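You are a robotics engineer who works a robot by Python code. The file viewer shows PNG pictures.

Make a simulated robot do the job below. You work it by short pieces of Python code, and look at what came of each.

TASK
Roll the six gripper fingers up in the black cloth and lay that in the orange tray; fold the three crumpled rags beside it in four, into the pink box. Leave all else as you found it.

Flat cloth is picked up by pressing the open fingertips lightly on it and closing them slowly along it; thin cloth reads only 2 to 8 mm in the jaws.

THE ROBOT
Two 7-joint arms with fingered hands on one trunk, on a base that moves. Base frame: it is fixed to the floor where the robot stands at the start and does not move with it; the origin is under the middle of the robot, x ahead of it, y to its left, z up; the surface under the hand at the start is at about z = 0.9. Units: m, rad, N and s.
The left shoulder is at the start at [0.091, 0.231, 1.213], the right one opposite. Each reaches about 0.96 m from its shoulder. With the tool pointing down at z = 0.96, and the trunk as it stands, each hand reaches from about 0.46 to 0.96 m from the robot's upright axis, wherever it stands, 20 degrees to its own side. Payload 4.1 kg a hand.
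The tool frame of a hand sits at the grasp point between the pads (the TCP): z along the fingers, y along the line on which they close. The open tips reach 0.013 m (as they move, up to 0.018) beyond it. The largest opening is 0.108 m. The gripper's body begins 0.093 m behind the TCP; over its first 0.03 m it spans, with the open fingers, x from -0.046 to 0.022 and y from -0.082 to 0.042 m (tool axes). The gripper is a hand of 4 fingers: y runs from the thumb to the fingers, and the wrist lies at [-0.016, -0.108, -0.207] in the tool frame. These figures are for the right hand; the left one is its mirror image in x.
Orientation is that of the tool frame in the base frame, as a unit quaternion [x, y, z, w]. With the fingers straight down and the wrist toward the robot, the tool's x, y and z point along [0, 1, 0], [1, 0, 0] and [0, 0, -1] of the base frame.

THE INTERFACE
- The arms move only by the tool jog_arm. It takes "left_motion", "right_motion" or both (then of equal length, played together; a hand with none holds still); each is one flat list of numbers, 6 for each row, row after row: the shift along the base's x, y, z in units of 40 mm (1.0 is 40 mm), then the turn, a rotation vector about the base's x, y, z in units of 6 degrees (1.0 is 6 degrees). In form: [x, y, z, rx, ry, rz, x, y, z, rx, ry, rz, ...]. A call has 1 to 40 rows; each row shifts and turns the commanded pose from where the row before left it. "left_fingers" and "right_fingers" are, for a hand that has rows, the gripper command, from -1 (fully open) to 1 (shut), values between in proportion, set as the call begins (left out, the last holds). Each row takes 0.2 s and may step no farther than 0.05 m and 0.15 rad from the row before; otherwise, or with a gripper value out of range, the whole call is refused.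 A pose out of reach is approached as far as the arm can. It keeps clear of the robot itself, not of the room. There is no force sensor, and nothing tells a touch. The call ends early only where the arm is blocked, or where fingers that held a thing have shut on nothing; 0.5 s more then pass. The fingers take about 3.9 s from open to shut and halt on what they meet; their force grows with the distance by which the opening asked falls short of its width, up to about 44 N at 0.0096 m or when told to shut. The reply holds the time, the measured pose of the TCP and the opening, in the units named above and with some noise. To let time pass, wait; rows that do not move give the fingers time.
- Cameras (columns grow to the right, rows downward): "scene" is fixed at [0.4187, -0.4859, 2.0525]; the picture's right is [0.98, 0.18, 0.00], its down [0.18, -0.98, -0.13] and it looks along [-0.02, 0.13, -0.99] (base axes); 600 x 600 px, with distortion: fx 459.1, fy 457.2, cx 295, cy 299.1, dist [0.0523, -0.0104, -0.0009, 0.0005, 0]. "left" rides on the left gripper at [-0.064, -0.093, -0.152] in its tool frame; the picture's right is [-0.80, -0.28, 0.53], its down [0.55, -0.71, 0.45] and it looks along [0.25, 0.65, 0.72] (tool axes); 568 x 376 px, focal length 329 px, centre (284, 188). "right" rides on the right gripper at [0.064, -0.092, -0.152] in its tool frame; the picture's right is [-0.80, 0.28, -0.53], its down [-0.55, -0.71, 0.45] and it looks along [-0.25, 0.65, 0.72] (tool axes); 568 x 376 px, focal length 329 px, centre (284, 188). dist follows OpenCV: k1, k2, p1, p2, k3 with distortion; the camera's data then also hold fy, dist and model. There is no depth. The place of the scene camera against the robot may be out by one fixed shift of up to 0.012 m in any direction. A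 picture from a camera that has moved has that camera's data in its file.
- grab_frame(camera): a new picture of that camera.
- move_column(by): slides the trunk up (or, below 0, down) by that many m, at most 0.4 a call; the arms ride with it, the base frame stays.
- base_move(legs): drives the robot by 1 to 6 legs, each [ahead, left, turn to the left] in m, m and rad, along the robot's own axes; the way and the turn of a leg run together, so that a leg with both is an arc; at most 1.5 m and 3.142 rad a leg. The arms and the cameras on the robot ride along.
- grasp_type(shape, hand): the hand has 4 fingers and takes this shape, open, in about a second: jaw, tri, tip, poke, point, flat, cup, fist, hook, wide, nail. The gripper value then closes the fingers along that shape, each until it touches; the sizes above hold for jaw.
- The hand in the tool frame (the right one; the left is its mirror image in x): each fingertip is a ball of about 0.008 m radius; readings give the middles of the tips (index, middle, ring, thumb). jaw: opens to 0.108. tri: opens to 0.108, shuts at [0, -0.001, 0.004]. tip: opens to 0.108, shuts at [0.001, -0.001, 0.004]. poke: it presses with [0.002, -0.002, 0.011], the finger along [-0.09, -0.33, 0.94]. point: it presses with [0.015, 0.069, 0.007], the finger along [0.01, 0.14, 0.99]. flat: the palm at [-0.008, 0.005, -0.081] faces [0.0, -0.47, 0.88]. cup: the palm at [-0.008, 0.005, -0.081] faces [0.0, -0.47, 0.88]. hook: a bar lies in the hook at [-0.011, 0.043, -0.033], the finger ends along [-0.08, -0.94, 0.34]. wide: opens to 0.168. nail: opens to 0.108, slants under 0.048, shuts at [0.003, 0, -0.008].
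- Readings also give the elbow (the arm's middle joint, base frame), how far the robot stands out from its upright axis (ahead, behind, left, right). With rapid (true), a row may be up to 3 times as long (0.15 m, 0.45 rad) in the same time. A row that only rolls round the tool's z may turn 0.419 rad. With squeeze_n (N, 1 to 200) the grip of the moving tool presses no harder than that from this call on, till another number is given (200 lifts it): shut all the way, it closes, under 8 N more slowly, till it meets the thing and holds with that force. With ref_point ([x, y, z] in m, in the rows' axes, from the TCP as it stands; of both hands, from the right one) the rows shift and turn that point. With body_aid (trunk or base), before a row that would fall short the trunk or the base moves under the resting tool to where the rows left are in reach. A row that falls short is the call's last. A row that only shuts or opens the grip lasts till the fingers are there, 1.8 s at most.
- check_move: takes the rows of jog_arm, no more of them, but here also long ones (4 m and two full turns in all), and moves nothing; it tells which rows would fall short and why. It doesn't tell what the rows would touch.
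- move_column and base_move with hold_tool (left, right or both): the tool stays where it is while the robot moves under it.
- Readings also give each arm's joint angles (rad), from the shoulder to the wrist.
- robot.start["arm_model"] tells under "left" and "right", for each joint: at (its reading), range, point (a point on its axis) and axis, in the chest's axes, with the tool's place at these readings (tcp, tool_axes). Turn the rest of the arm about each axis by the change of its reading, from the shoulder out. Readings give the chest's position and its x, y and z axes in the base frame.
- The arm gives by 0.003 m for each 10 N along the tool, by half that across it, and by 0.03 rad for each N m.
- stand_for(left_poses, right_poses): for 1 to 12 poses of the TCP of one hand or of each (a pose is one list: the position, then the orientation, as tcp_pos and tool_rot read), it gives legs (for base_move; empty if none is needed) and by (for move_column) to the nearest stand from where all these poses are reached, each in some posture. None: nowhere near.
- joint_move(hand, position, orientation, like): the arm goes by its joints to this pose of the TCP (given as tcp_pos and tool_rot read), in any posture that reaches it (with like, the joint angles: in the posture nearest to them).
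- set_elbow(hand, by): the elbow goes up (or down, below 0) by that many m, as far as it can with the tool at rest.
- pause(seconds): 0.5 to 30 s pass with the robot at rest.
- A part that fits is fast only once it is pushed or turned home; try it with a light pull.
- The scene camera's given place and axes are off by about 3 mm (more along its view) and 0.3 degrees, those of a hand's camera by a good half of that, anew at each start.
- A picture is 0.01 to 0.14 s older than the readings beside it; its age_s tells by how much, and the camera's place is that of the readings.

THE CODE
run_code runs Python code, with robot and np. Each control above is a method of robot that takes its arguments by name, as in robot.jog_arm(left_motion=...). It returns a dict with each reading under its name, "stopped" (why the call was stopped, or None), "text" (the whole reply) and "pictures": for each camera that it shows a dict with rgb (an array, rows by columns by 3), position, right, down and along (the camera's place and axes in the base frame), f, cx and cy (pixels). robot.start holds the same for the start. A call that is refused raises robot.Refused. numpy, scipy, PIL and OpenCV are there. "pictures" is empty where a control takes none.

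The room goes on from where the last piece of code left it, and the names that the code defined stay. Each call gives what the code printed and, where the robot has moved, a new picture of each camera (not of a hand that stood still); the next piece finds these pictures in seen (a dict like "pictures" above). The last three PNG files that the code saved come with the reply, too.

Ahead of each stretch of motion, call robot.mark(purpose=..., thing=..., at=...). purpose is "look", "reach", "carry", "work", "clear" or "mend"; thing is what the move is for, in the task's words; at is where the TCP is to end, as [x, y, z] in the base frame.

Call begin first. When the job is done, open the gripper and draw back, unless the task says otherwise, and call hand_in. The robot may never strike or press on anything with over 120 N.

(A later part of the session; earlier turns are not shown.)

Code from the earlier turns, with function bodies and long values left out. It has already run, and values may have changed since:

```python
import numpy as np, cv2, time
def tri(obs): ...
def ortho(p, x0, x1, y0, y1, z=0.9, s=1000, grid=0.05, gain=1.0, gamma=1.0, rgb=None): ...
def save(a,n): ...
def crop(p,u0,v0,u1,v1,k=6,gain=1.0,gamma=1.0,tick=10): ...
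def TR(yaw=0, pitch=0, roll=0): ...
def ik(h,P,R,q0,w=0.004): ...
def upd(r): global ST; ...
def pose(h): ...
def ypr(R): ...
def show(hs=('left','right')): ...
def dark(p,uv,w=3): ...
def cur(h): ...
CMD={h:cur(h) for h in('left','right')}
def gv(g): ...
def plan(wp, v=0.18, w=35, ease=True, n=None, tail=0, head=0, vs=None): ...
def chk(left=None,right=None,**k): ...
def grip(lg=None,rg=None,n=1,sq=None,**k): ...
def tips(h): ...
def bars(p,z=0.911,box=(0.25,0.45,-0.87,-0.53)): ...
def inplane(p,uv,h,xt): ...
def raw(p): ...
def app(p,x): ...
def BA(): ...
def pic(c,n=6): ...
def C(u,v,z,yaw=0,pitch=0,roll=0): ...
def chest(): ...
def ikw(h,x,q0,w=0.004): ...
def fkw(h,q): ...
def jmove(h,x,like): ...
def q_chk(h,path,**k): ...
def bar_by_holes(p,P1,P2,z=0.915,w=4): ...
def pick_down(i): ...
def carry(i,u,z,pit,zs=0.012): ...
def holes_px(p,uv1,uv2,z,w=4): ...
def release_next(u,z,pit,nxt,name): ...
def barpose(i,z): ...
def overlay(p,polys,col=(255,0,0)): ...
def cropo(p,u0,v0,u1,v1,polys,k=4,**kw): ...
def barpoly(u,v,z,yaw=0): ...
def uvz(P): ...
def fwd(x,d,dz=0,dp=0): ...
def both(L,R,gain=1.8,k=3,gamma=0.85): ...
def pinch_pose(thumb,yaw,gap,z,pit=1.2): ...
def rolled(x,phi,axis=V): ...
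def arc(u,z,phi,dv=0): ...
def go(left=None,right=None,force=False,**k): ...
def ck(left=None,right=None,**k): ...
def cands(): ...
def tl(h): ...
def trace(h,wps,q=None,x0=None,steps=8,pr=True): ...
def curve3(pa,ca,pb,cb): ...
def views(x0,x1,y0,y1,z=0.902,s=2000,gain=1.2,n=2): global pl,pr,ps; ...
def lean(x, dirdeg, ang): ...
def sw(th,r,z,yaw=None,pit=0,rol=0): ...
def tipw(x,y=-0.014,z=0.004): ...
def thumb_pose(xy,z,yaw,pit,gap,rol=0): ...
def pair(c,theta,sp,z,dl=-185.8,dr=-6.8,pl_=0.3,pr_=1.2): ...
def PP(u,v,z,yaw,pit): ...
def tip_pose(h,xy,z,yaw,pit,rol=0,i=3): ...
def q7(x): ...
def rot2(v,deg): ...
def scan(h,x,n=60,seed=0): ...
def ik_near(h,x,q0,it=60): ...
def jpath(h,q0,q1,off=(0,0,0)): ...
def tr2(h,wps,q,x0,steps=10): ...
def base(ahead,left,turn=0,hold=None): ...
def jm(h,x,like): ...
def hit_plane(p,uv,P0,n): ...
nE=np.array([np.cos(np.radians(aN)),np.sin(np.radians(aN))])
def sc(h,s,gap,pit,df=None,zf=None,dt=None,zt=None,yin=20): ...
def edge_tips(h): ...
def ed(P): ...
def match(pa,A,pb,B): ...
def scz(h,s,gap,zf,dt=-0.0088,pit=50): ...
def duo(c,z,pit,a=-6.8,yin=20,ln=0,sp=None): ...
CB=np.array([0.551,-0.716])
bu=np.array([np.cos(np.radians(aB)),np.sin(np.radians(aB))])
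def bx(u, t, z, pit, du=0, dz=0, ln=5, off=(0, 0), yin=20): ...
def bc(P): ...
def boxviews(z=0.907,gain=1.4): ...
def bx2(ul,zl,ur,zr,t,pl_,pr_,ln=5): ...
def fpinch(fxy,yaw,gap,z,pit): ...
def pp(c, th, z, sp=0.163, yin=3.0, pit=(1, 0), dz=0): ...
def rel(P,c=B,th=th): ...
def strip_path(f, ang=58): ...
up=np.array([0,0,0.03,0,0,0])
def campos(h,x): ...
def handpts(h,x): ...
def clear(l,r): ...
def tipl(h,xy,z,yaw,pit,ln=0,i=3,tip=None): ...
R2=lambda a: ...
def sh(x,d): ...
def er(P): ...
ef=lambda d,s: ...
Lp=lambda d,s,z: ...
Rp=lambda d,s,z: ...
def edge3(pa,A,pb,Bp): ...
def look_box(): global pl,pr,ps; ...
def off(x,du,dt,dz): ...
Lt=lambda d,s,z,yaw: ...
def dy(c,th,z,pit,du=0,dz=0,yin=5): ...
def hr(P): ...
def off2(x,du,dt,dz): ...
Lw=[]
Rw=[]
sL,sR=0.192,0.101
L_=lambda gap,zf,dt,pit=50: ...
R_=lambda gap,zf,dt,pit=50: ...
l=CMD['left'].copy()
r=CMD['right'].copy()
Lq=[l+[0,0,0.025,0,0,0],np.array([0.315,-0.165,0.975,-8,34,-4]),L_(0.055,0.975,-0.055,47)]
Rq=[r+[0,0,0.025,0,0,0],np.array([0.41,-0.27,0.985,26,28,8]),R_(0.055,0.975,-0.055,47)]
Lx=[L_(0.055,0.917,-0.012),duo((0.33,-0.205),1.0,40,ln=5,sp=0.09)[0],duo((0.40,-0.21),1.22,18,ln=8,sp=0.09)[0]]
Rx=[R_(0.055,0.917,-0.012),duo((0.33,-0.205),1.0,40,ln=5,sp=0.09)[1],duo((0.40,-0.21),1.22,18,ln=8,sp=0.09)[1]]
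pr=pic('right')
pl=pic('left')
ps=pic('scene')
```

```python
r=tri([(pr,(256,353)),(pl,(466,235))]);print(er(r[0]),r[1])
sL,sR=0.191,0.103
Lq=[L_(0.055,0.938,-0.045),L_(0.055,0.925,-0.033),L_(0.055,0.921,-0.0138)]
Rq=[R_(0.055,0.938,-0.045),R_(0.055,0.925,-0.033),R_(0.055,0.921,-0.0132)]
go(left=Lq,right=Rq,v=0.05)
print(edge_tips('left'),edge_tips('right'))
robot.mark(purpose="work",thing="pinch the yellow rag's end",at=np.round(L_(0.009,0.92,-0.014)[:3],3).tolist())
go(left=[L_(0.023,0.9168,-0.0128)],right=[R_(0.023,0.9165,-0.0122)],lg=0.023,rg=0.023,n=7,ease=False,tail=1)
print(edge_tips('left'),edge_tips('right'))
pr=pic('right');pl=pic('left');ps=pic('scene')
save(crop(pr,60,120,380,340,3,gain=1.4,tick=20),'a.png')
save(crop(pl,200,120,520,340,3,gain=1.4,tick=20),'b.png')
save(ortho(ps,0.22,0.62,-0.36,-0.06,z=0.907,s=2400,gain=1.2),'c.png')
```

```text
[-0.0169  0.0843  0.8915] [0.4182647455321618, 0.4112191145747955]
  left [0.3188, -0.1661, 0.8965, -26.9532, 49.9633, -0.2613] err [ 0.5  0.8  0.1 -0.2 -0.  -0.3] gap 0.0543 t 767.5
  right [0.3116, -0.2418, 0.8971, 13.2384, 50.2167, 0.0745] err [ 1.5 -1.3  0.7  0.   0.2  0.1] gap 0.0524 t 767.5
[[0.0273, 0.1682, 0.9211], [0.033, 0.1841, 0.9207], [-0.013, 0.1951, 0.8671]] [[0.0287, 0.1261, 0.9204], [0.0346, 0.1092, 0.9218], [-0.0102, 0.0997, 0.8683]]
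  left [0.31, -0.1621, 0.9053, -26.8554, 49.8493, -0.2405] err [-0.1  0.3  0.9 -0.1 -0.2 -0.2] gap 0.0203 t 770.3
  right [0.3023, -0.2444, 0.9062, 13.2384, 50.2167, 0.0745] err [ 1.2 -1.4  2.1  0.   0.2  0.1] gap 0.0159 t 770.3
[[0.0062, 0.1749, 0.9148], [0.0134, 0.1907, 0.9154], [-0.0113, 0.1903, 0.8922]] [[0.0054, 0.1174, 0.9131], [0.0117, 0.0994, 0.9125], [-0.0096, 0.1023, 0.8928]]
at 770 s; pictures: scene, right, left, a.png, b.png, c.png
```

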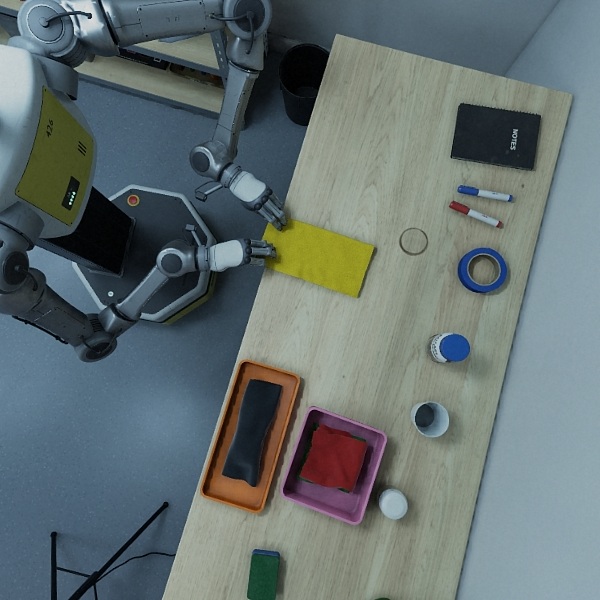

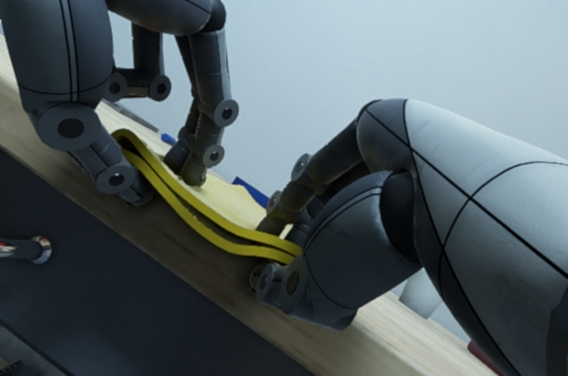

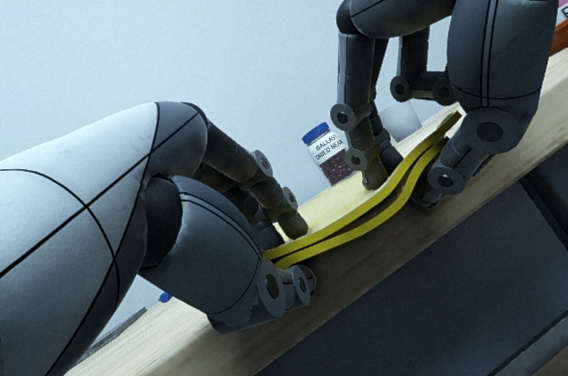

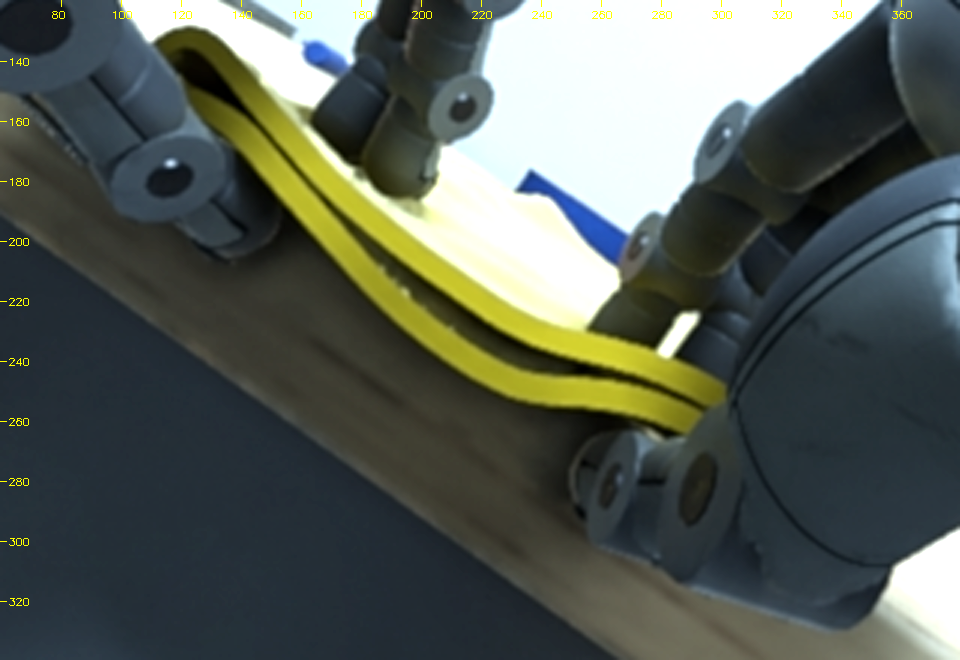

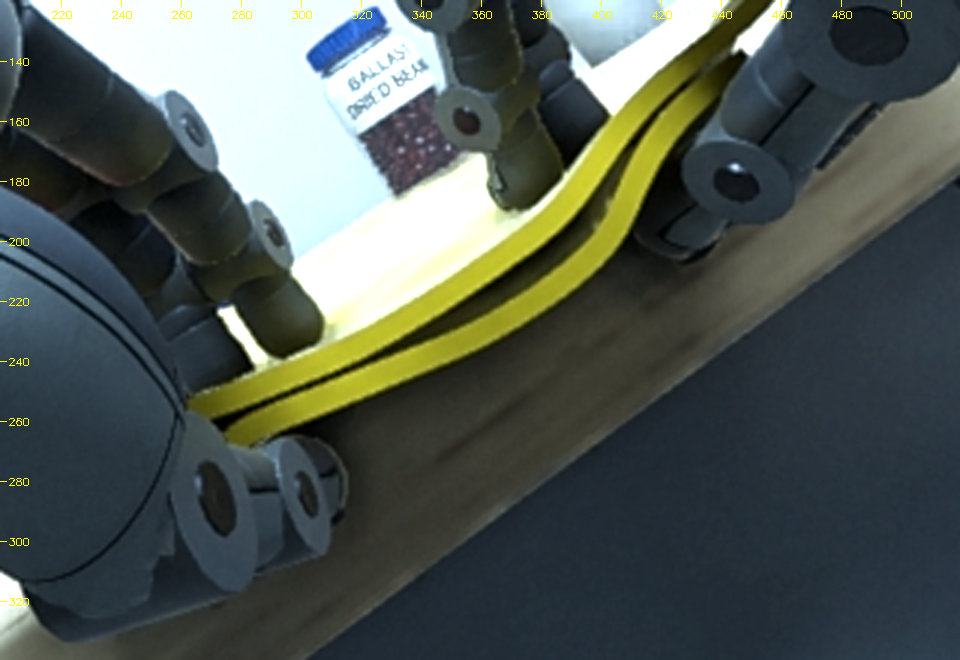

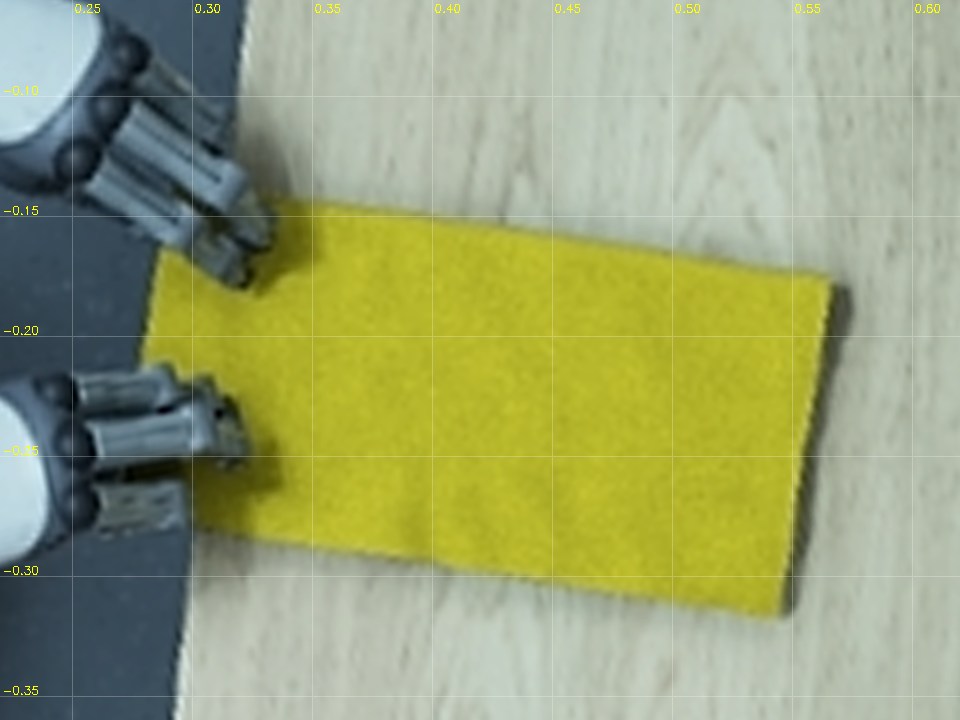

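```python
go(left=[L_(0.014,0.921,-0.013),L_(0.008,0.923,-0.0135)],right=[R_(0.014,0.921,-0.0125),R_(0.008,0.923,-0.013)],lg=0,rg=0,sq=15,n=5,ease=False,tail=3)
print(edge_tips('left'),edge_tips('right'));print(tl('left'),tl('right'))
pr=pic('right');pl=pic('left');ps=pic('scene')
save(crop(pr,60,120,380,340,3,gain=1.4,tick=20),'a.png')
save(crop(pl,200,120,520,340,3,gain=1.4,tick=20),'b.png')
save(ortho(ps,0.22,0.62,-0.36,-0.06,z=0.912,s=2400,gain=1.2),'c.png')
print(np.linalg.norm(cur('left')[:3]-cur('right')[:3]),er(cur('left')[:3]),er(cur('right')[:3]))
```

```text
left [0.306, -0.1601, 0.9169, -26.8554, 49.8493, -0.2405] err [ 0.9  0.   0.5 -0.1 -0.2 -0.2] gap 0.0124 t 772.4
  right [0.2975, -0.2453, 0.9172, 13.179, 50.1522, 0.2015] err [ 1.9 -1.3  0.8 -0.   0.2  0.2] gap 0.0065 t 772.4
[[-0.0019, 0.1771, 0.9245], [0.0045, 0.1957, 0.9238], [-0.0123, 0.19, 0.9099]] [[-0.0021, 0.1156, 0.9196], [0.0037, 0.0969, 0.9203], [-0.0114, 0.1029, 0.9068]]
[[-0.0095, 0.012, 0.0025], [0.0102, 0.0112, 0.0026], [0.0271, -0.0041, -0.0696], [-0.001, -0.0083, 0.001]] [[0.0098, 0.0068, 0.0044], [-0.0097, 0.0068, 0.0032], [-0.0266, -0.0056, -0.0699], [0.0011, -0.0114, 0.0026]]
0.08562347808866444 [-0.0077  0.1893  0.9169] [-0.006   0.1037  0.9172]
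at 772 s; pictures: scene, right, left, a.png, b.png, c.png
```

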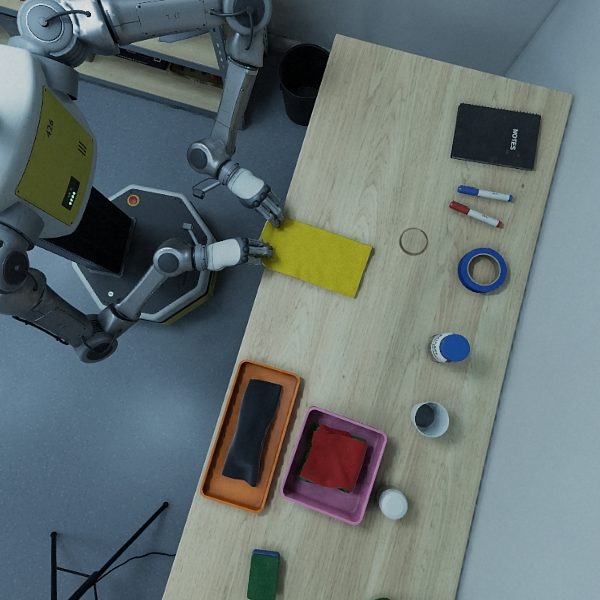

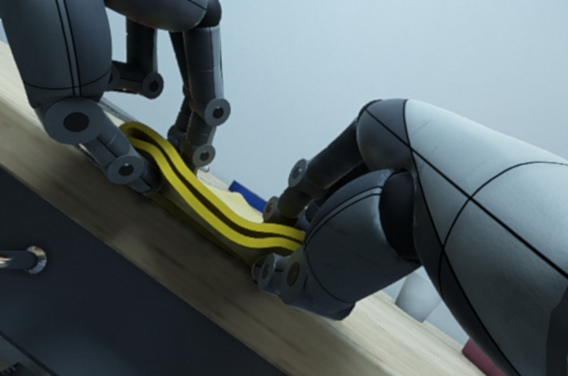

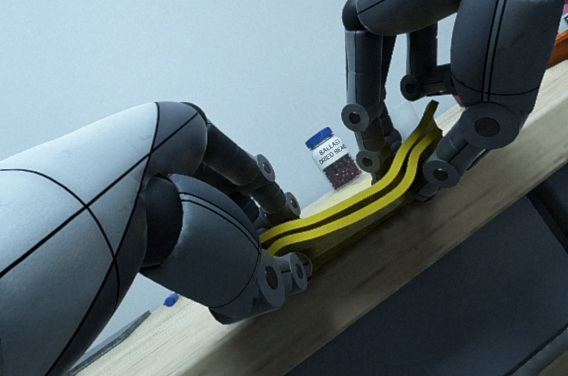

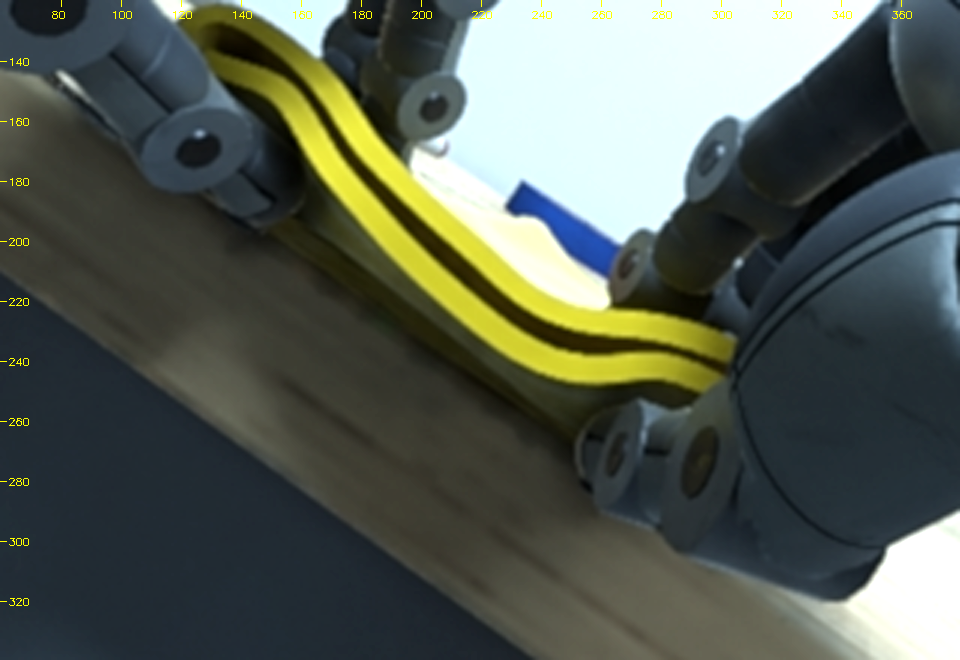

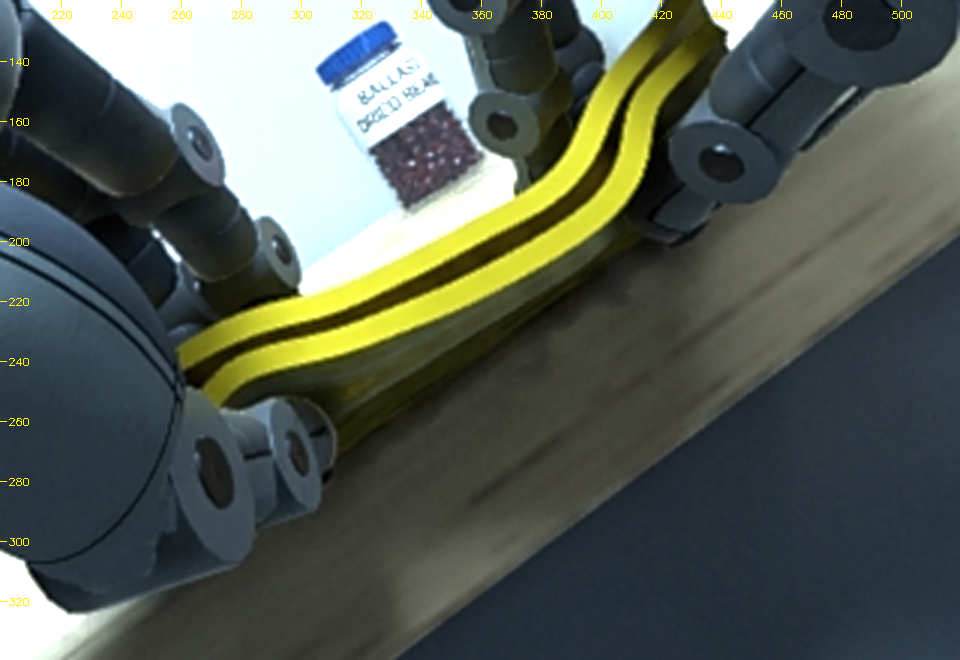

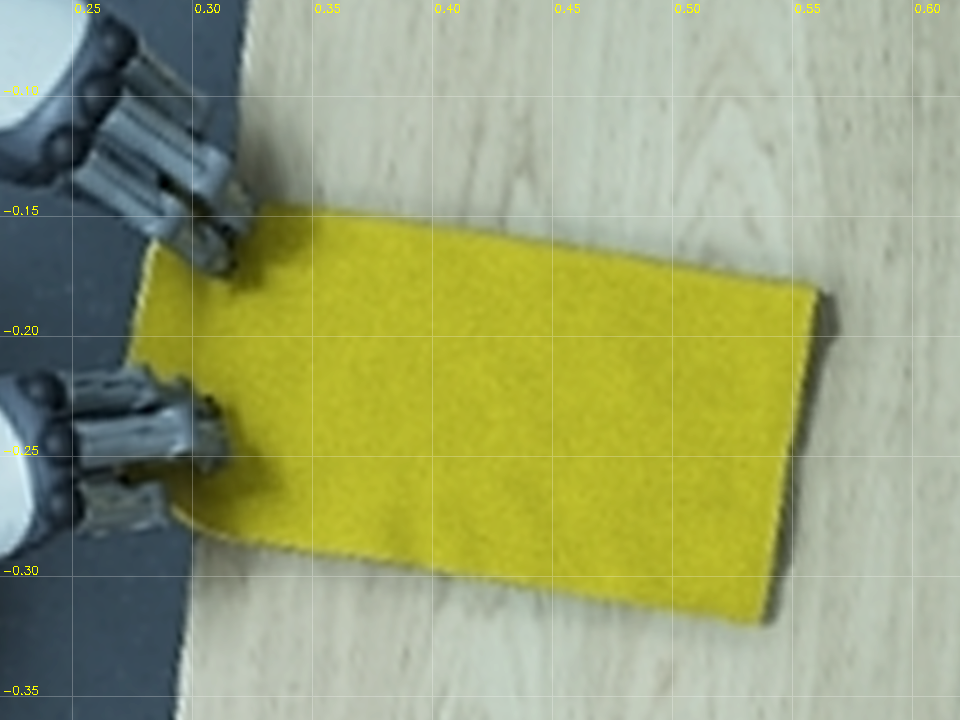

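```python
SP=0.0858
c0=(cur('left')[:2]+cur('right')[:2])/2
d=np.array([0.06,-0.515])
tgt=bx(0.06,0.007,1.245,8,ln=8)
l=tgt[0].copy();r=tgt[1].copy();l[:2]-=d;r[:2]-=d
W=[duo(c0+0.003*nE,0.95,48,ln=2),duo(c0+0.035*nE,1.03,38,ln=5),duo(c0+0.12*nE,1.15,22,ln=8),(l,r)]
print([clear(*w) for w in W]);print(l,r)
P=[(0.055,1.2,8),(0.0,1.15,6),(-0.07,1.07,4),(-0.04,1.05,2),(0.01,1.02,-2),(0.04,0.975,-6)]
W2=[tuple(sh(x,d) for x in bx(u,0.007,z,p,ln=8)) for u,z,p in P]
print([clear(*w) for w in W2])
print(ck(left=[w[0] for w in W+W2],right=[w[1] for w in W+W2],v=0.22,w=40))
```

```text
[(np.float64(0.065), 2, 2), (np.float64(0.064), 2, 2), (np.float64(0.057), 2, 2), (np.float64(0.045), 2, 2)]
[  0.5579  -0.1609   1.245  -27.5582  10.6585  -7.6474] [ 0.5448 -0.2457  1.245   9.9582 10.6585  7.6474]
[(np.float64(0.045), 2, 2), (np.float64(0.043), 2, 2), (np.float64(0.041), 2, 2), (np.float64(0.04), 2, 2), (np.float64(0.036), 2, 2), (np.float64(0.033), 2, 2)]
(22, 'every row is in reach')
at 772 s; pictures: scene
```

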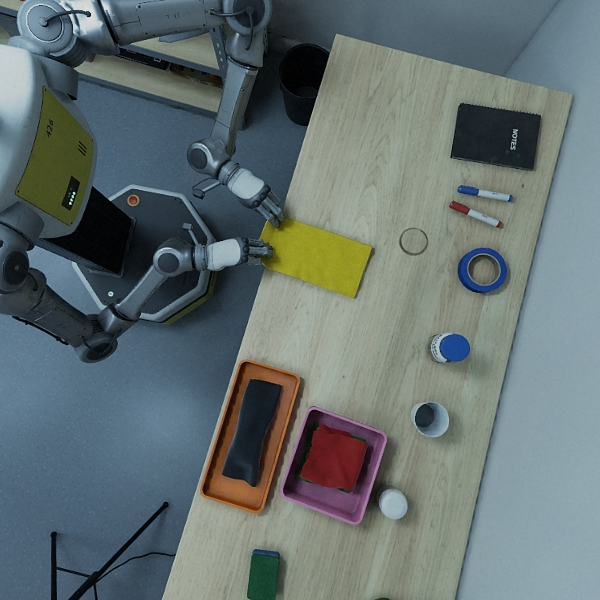

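```python
tgt=bx(0.06,0.007,1.245,10,ln=10)
l=tgt[0].copy();r=tgt[1].copy();l[:2]-=d;r[:2]-=d
W[-1]=(l,r)
robot.mark(purpose="carry",thing="yellow rag to the pink box",at=np.round(tgt[0][:3],3).tolist())
go(left=[w[0] for w in W],right=[w[1] for w in W],vs=[0.05,0.1,0.13,0.12])
print(tl('left'),tl('right'))
pr=pic('right',2);pl=pic('left',2)
save(crop(pr,0,80,380,376,3,gain=1.2,tick=20),'a.png')
save(crop(pl,200,80,568,376,3,gain=1.2,tick=20),'b.png')
```

```text
left [0.5597, -0.1615, 1.2461, -26.9408, 13.3616, -9.9752] err [ 1.8 -0.6  1.1 -0.1  0.1 -0.3] gap 0.0043 t 777.5
  right [0.5467, -0.2462, 1.2465, 9.0755, 13.5474, 9.9092] err [ 1.9 -0.5  1.5 -0.2  0.3  0.3] gap 0.0 t 777.5
[[-0.0093, 0.0106, 0.004], [0.01, 0.0081, 0.0028], [0.0267, -0.0037, -0.0698], [-0.001, -0.0069, 0.0019]] [[0.0112, 0.0033, 0.0048], [-0.0079, 0.0045, 0.0049], [-0.0266, -0.0056, -0.0699], [0.0004, -0.0118, 0.0044]]
at 778 s; pictures: scene, right, left, a.png, b.png
```

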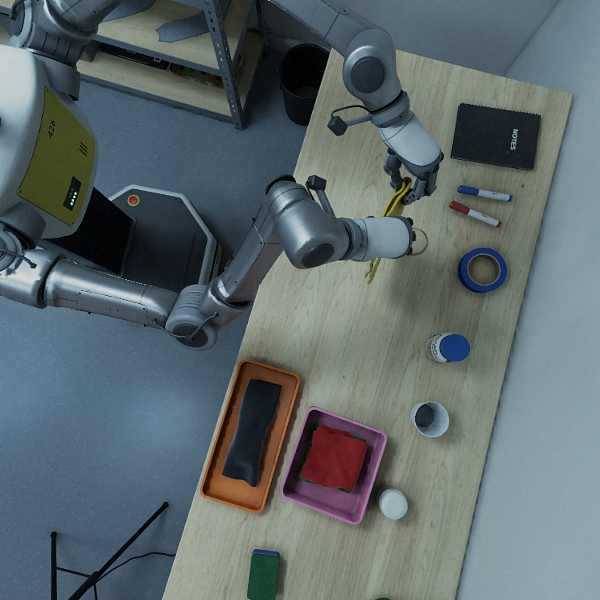

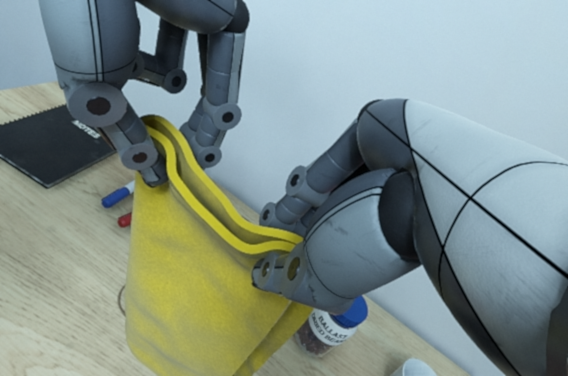

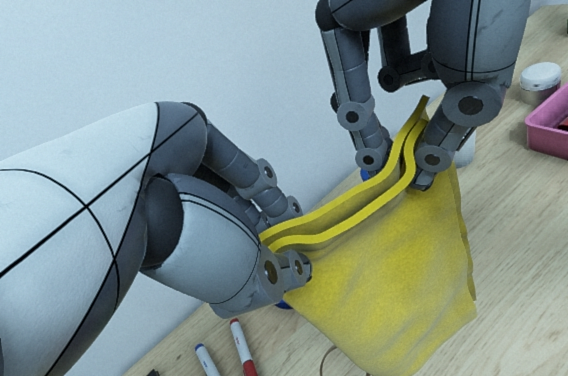

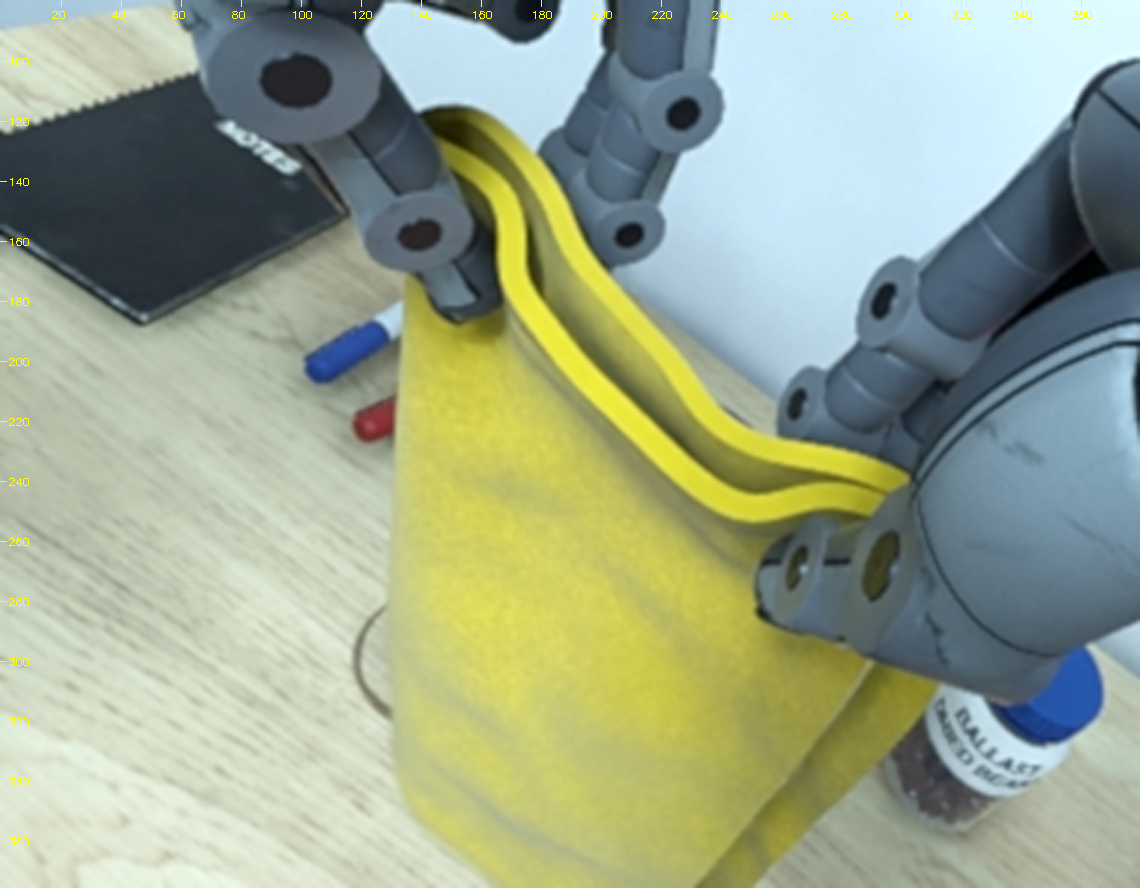

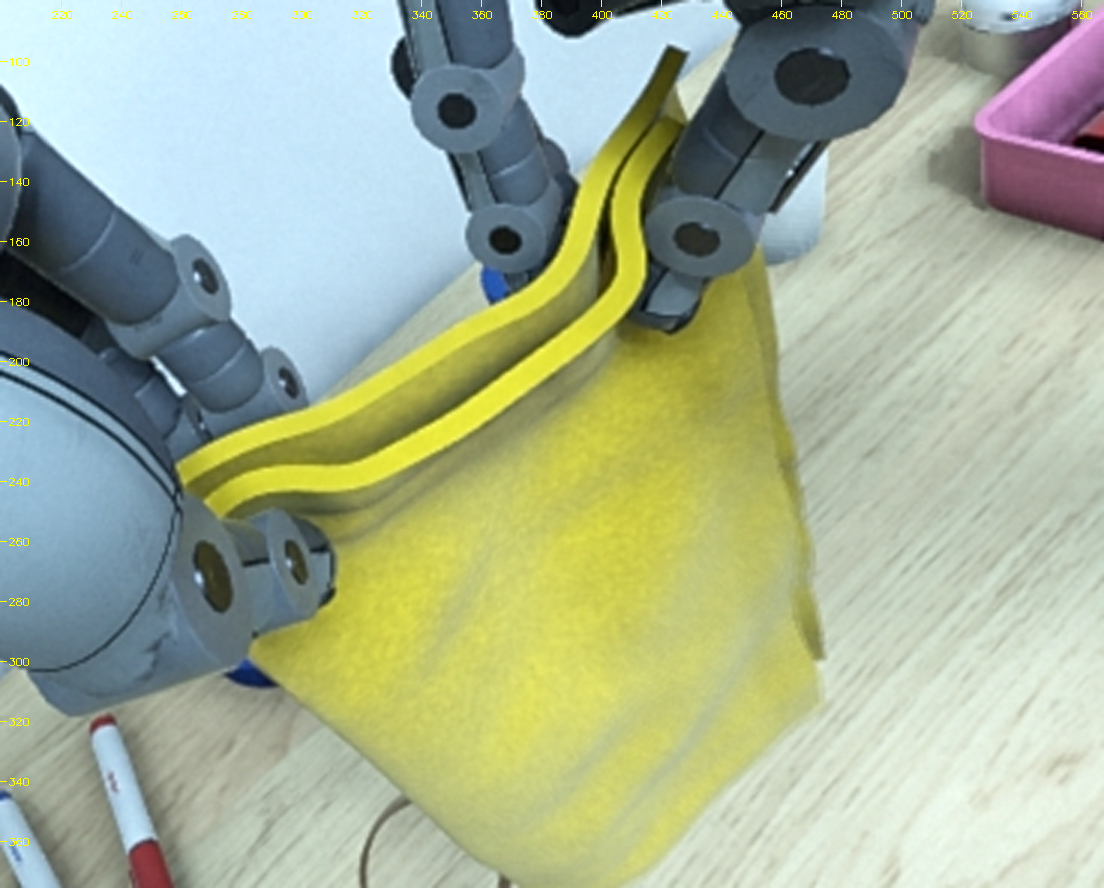

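```python
dd=rot2(d,-np.degrees(-0.007)); base(dd[0],dd[1])
print(bc(cur('left')[:3]),bc(cur('right')[:3]))
robot.pause(seconds=0.5) if False else None
pr=pic('right',3);pl=pic('left',3);ps=pic('scene',3)
save(crop(pr,0,80,400,376,3,gain=1.2,tick=20),'a.png')
save(crop(pl,200,80,568,376,3,gain=1.2,tick=20),'b.png')
save(crop(ps,270,380,430,600,4,gain=1.5,tick=20),'c.png')
print(tl('left'),tl('right'))
```

```text
left [0.6242, -0.6497, 1.2465] [-26.1  13.4  -9.9] gap 0.0043 q [2.262, 0.63, -2.564, 1.131, 0.307, 0.482, 2.505] elb [0.189, -0.413, 1.458]
right [0.612, -0.7345, 1.2473] [ 9.9 13.5 10. ] gap 0.0 q [1.377, 0.375, -0.356, 1.403, 0.634, -1.606, 0.646] elb [0.279, -0.945, 1.167]
t 783.7 stopped None base [-0.1959, -0.684, 0.01] chest [-0.1896, -0.6842, 1.1871]
[[0.0622 0.0767 1.2465]] [[ 0.0631 -0.009   1.2473]]
[[-0.0093, 0.0106, 0.004], [0.01, 0.0081, 0.0028], [0.0267, -0.0037, -0.0698], [-0.001, -0.0069, 0.0019]] [[0.0103, 0.0038, 0.0048], [-0.0079, 0.0045, 0.0049], [-0.0266, -0.0056, -0.0699], [0.0004, -0.0118, 0.0044]]
at 784 s; pictures: scene, right, left, a.png, b.png, c.png
```

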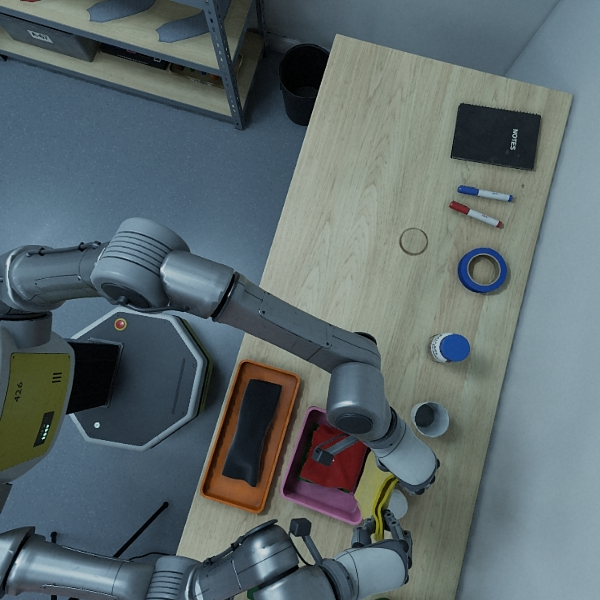

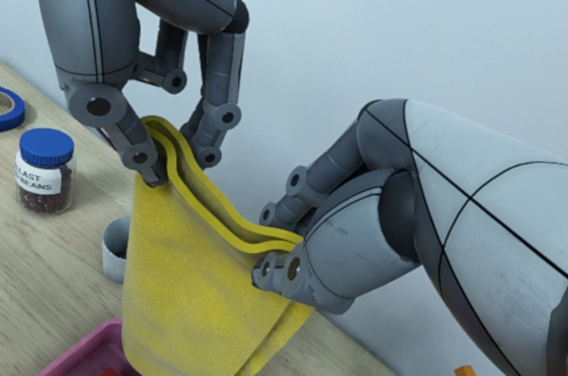

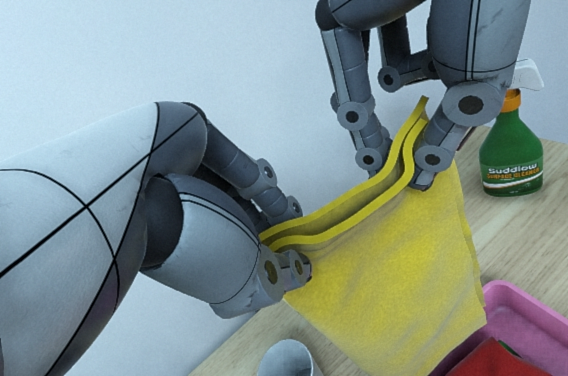

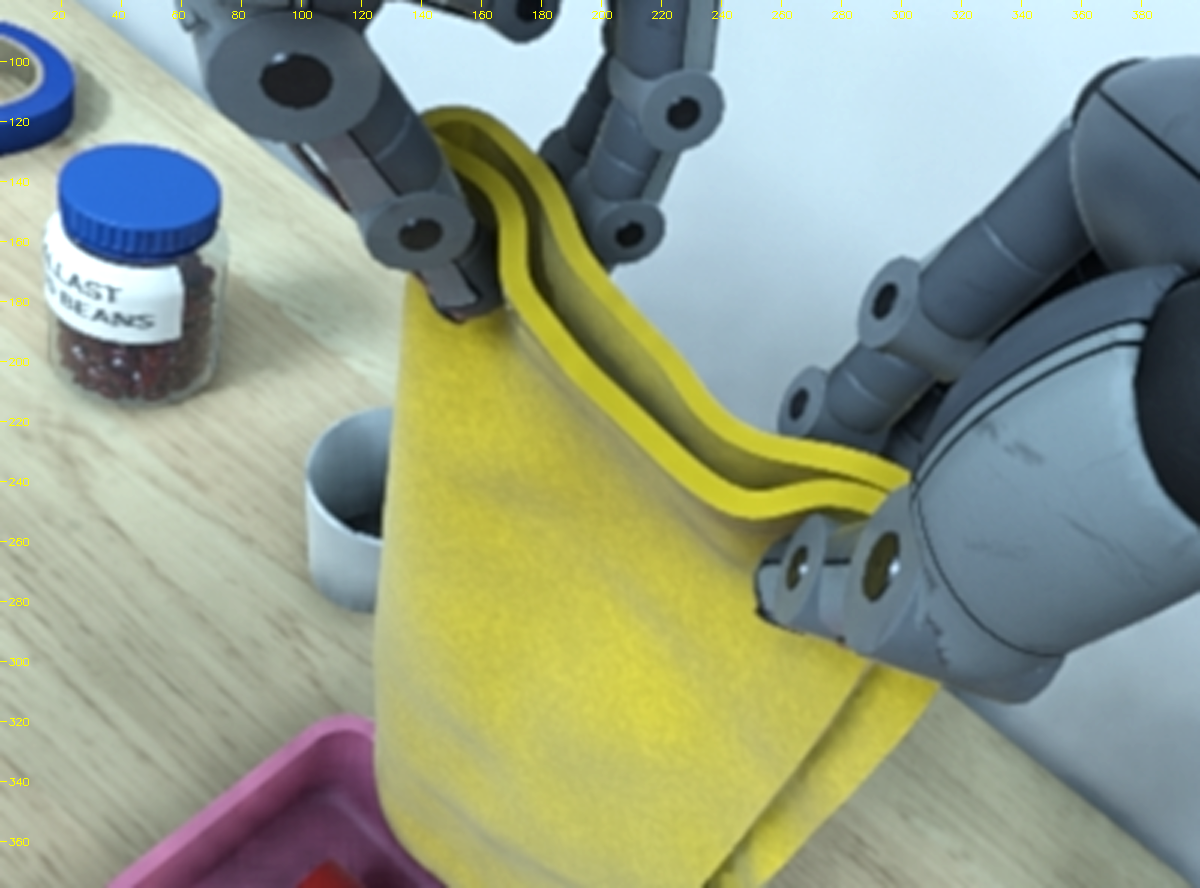

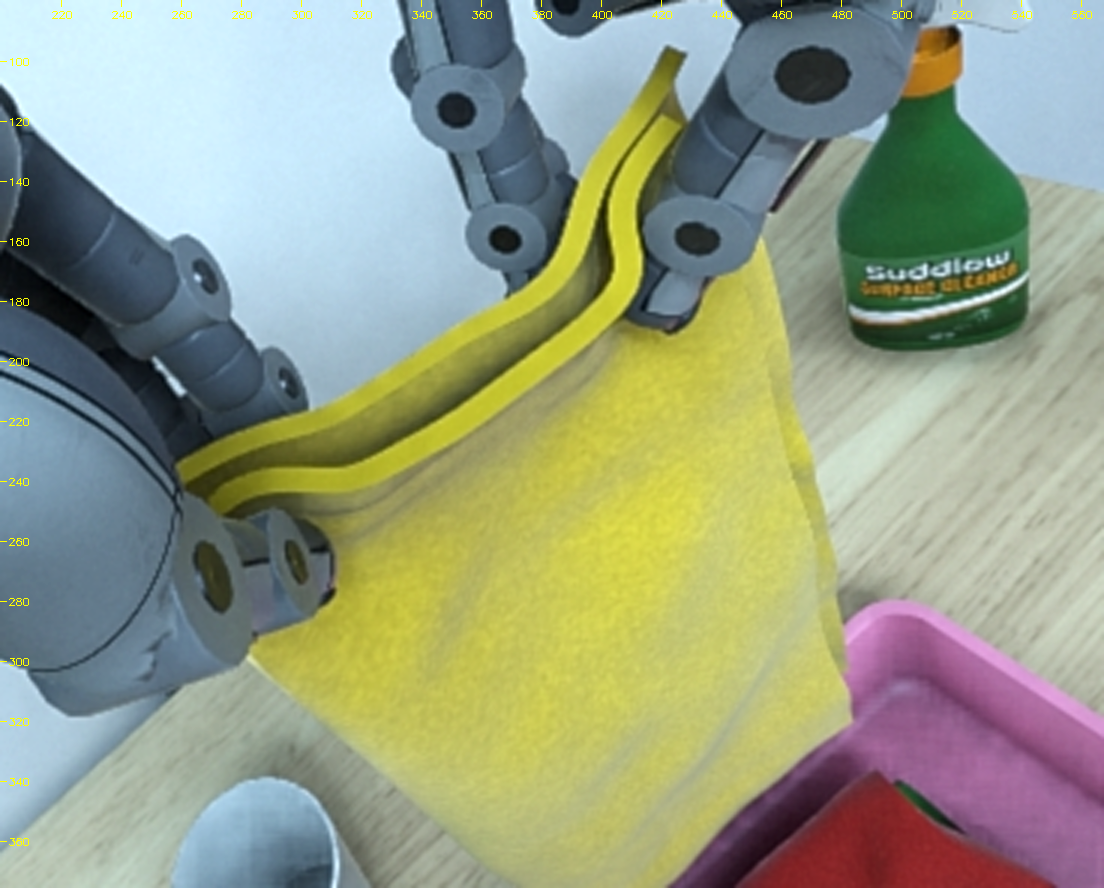

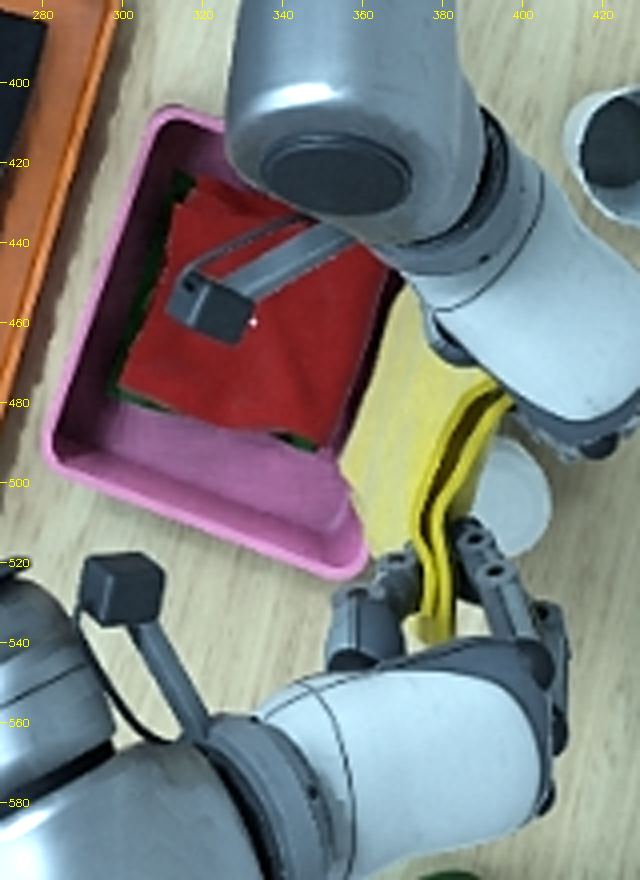

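```python
pr=pic('right',3);pl=pic('left',3);ps=pic('scene',4)
save(crop(pr,60,250,330,376,4,gain=1.2,tick=10),'a.png')
save(crop(pl,330,230,530,376,5,gain=1.2,tick=10),'b.png')
save(crop(ps,335,430,410,545,8,gain=1.5,tick=5),'c.png')
r=tri([(pl,(483,319)),(ps,(354.5,494))]);print(bc(r[0]),r[1])
for p,uvs in ((pr,[(134,180),(126,280),(127,345),(145,372),(288,300),(235,374),(310,308),(255,374)]),(pl,[(283,300),(368,374),(425,374),(483,319),(478,260),(455,165)])):
    for uv in uvs:
        print(uv,[bc(hit_plane(p,uv,np.r_[CB+u*bu,1],np.r_[bu,0]))[0,1:].tolist() for u in (0.055,0.07)])
```

```text
[[ 0.0521 -0.0348  1.0195]] [1.4653046833621453, 0.6213554872146276]
(134, 180) [[0.0919, 1.2218], [0.1046, 1.2028]]
(126, 280) [[0.0756, 1.1202], [0.0863, 1.0893]]
(127, 345) [[0.0531, 1.0291], [0.0612, 0.9874]]
(145, 372) [[0.0243, 1.0129], [0.029, 0.9692]]
(288, 300) [[-0.0298, 1.2311], [-0.0315, 1.2132]]
(235, 374) [[-0.0378, 1.129], [-0.0405, 1.099]]
(310, 308) [[-0.0414, 1.238], [-0.0445, 1.2209]]
(255, 374) [[-0.0476, 1.1481], [-0.0515, 1.1204]]
(283, 300) [[0.0948, 1.2274], [0.0967, 1.2093]]
(368, 374) [[0.0842, 1.0882], [0.0849, 1.0536]]
(425, 374) [[0.0415, 1.0068], [0.0371, 0.9626]]
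(483, 319) [[-0.0393, 1.0087], [-0.0532, 0.9647]]
(478, 260) [[-0.0461, 1.1077], [-0.0609, 1.0754]]
(455, 165) [[-0.0415, 1.2213], [-0.0557, 1.2025]]
at 785 s; pictures: a.png, b.png, c.png
```

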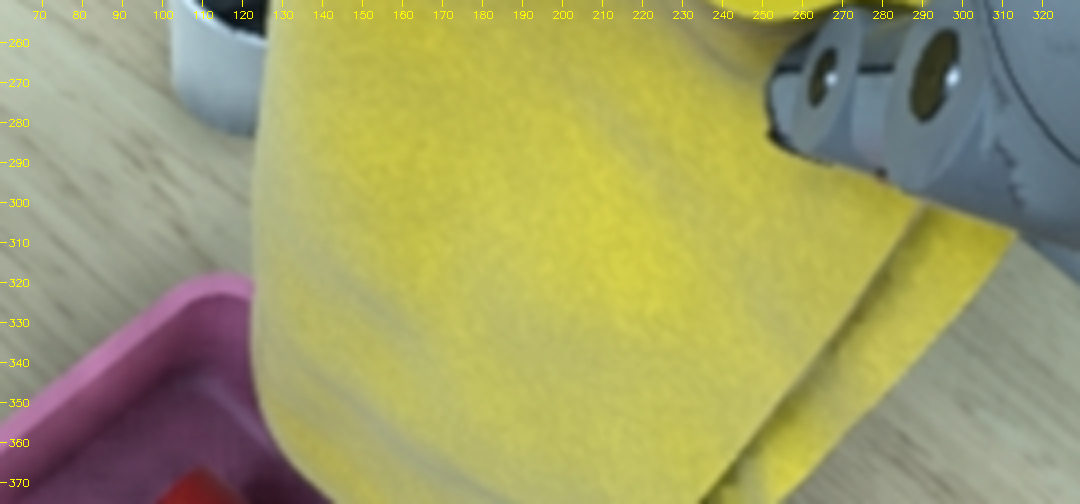

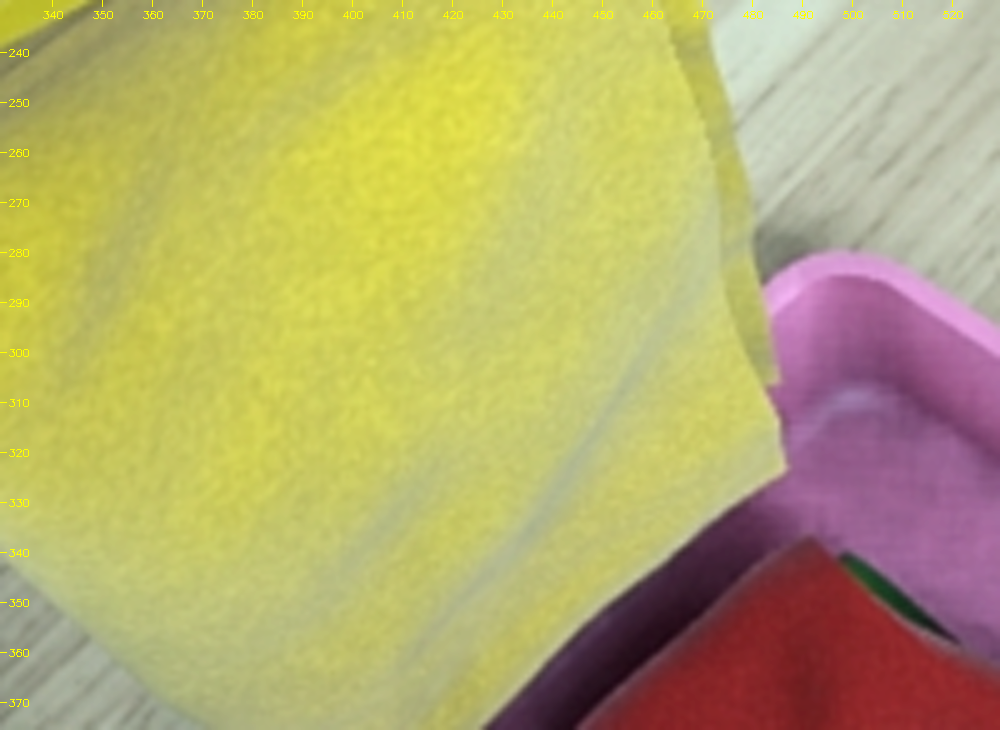

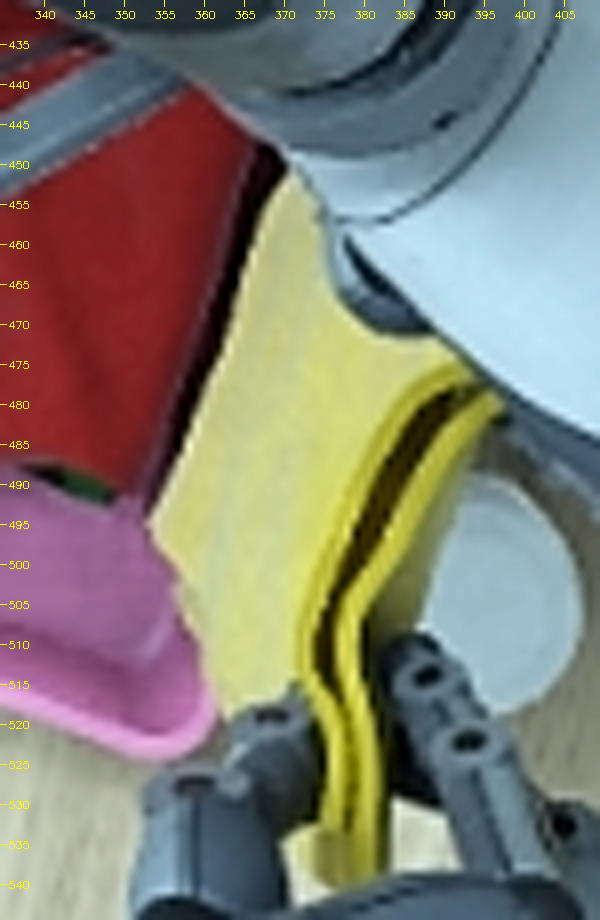

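```python
T0=0.012
P=[(0.068,1.225,10),(0.072,1.183,10),(0.03,1.152,9),(-0.025,1.108,8),(-0.062,1.066,6)]
W=[bx(u,T0,z,p,ln=10,dz=0.003) for u,z,p in P]
P2=[(-0.04,1.052,3),(0.005,1.022,0),(0.04,0.978,-4)]
W2=[bx(u,0.008,z,p,ln=12) for u,z,p in P2]
print([clear(*w) for w in W+W2])
print(ck(left=[w[0] for w in W+W2],right=[w[1] for w in W+W2]))
robot.mark(purpose="carry",thing="yellow rag into the pink box, folding it in four",at=np.round(W[-1][0][:3],3).tolist())
go(left=[w[0] for w in W],right=[w[1] for w in W],vs=[0.05,0.05,0.07,0.08,0.07])
show();look_box()
```

```text
[(np.float64(0.051), 2, 2), (np.float64(0.051), 2, 2), (np.float64(0.05), 2, 2), (np.float64(0.049), 2, 2), (np.float64(0.047), 2, 2), (np.float64(0.048), 2, 2), (np.float64(0.046), 2, 2), (np.float64(0.042), 2, 2)]
(12, 'every row is in reach')
  left [0.4994, -0.6535, 1.0689, -27.5226, 9.7433, -9.6789] err [ 1.3 -1.2  1.4  0.   0.4 -0.2] gap 0.0035 t 790.1
  right [0.4871, -0.7372, 1.0659, 9.9578, 9.678, 9.7802] err [ 2.1 -0.2  1.4  0.   0.4  0.3] gap 0.0 t 790.1
left [0.4994, -0.6535, 1.0689] [-27.5   9.7  -9.7] gap 0.0035 q [2.152, 0.813, -2.41, 1.772, 0.089, -0.066, 2.48] elb [0.19, -0.34, 1.432]
right [0.4871, -0.7372, 1.0659] [10.   9.7  9.8] gap 0.0 q [0.901, 0.344, -0.435, 1.986, 0.463, -1.751, 0.805] elb [0.212, -0.985, 0.991]
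t 790.1 stopped None base [-0.1959, -0.684, 0.012] chest [-0.1902, -0.6842, 1.1873]
at 790 s; pictures: scene, right, left, a.png, b.png, c.png
```

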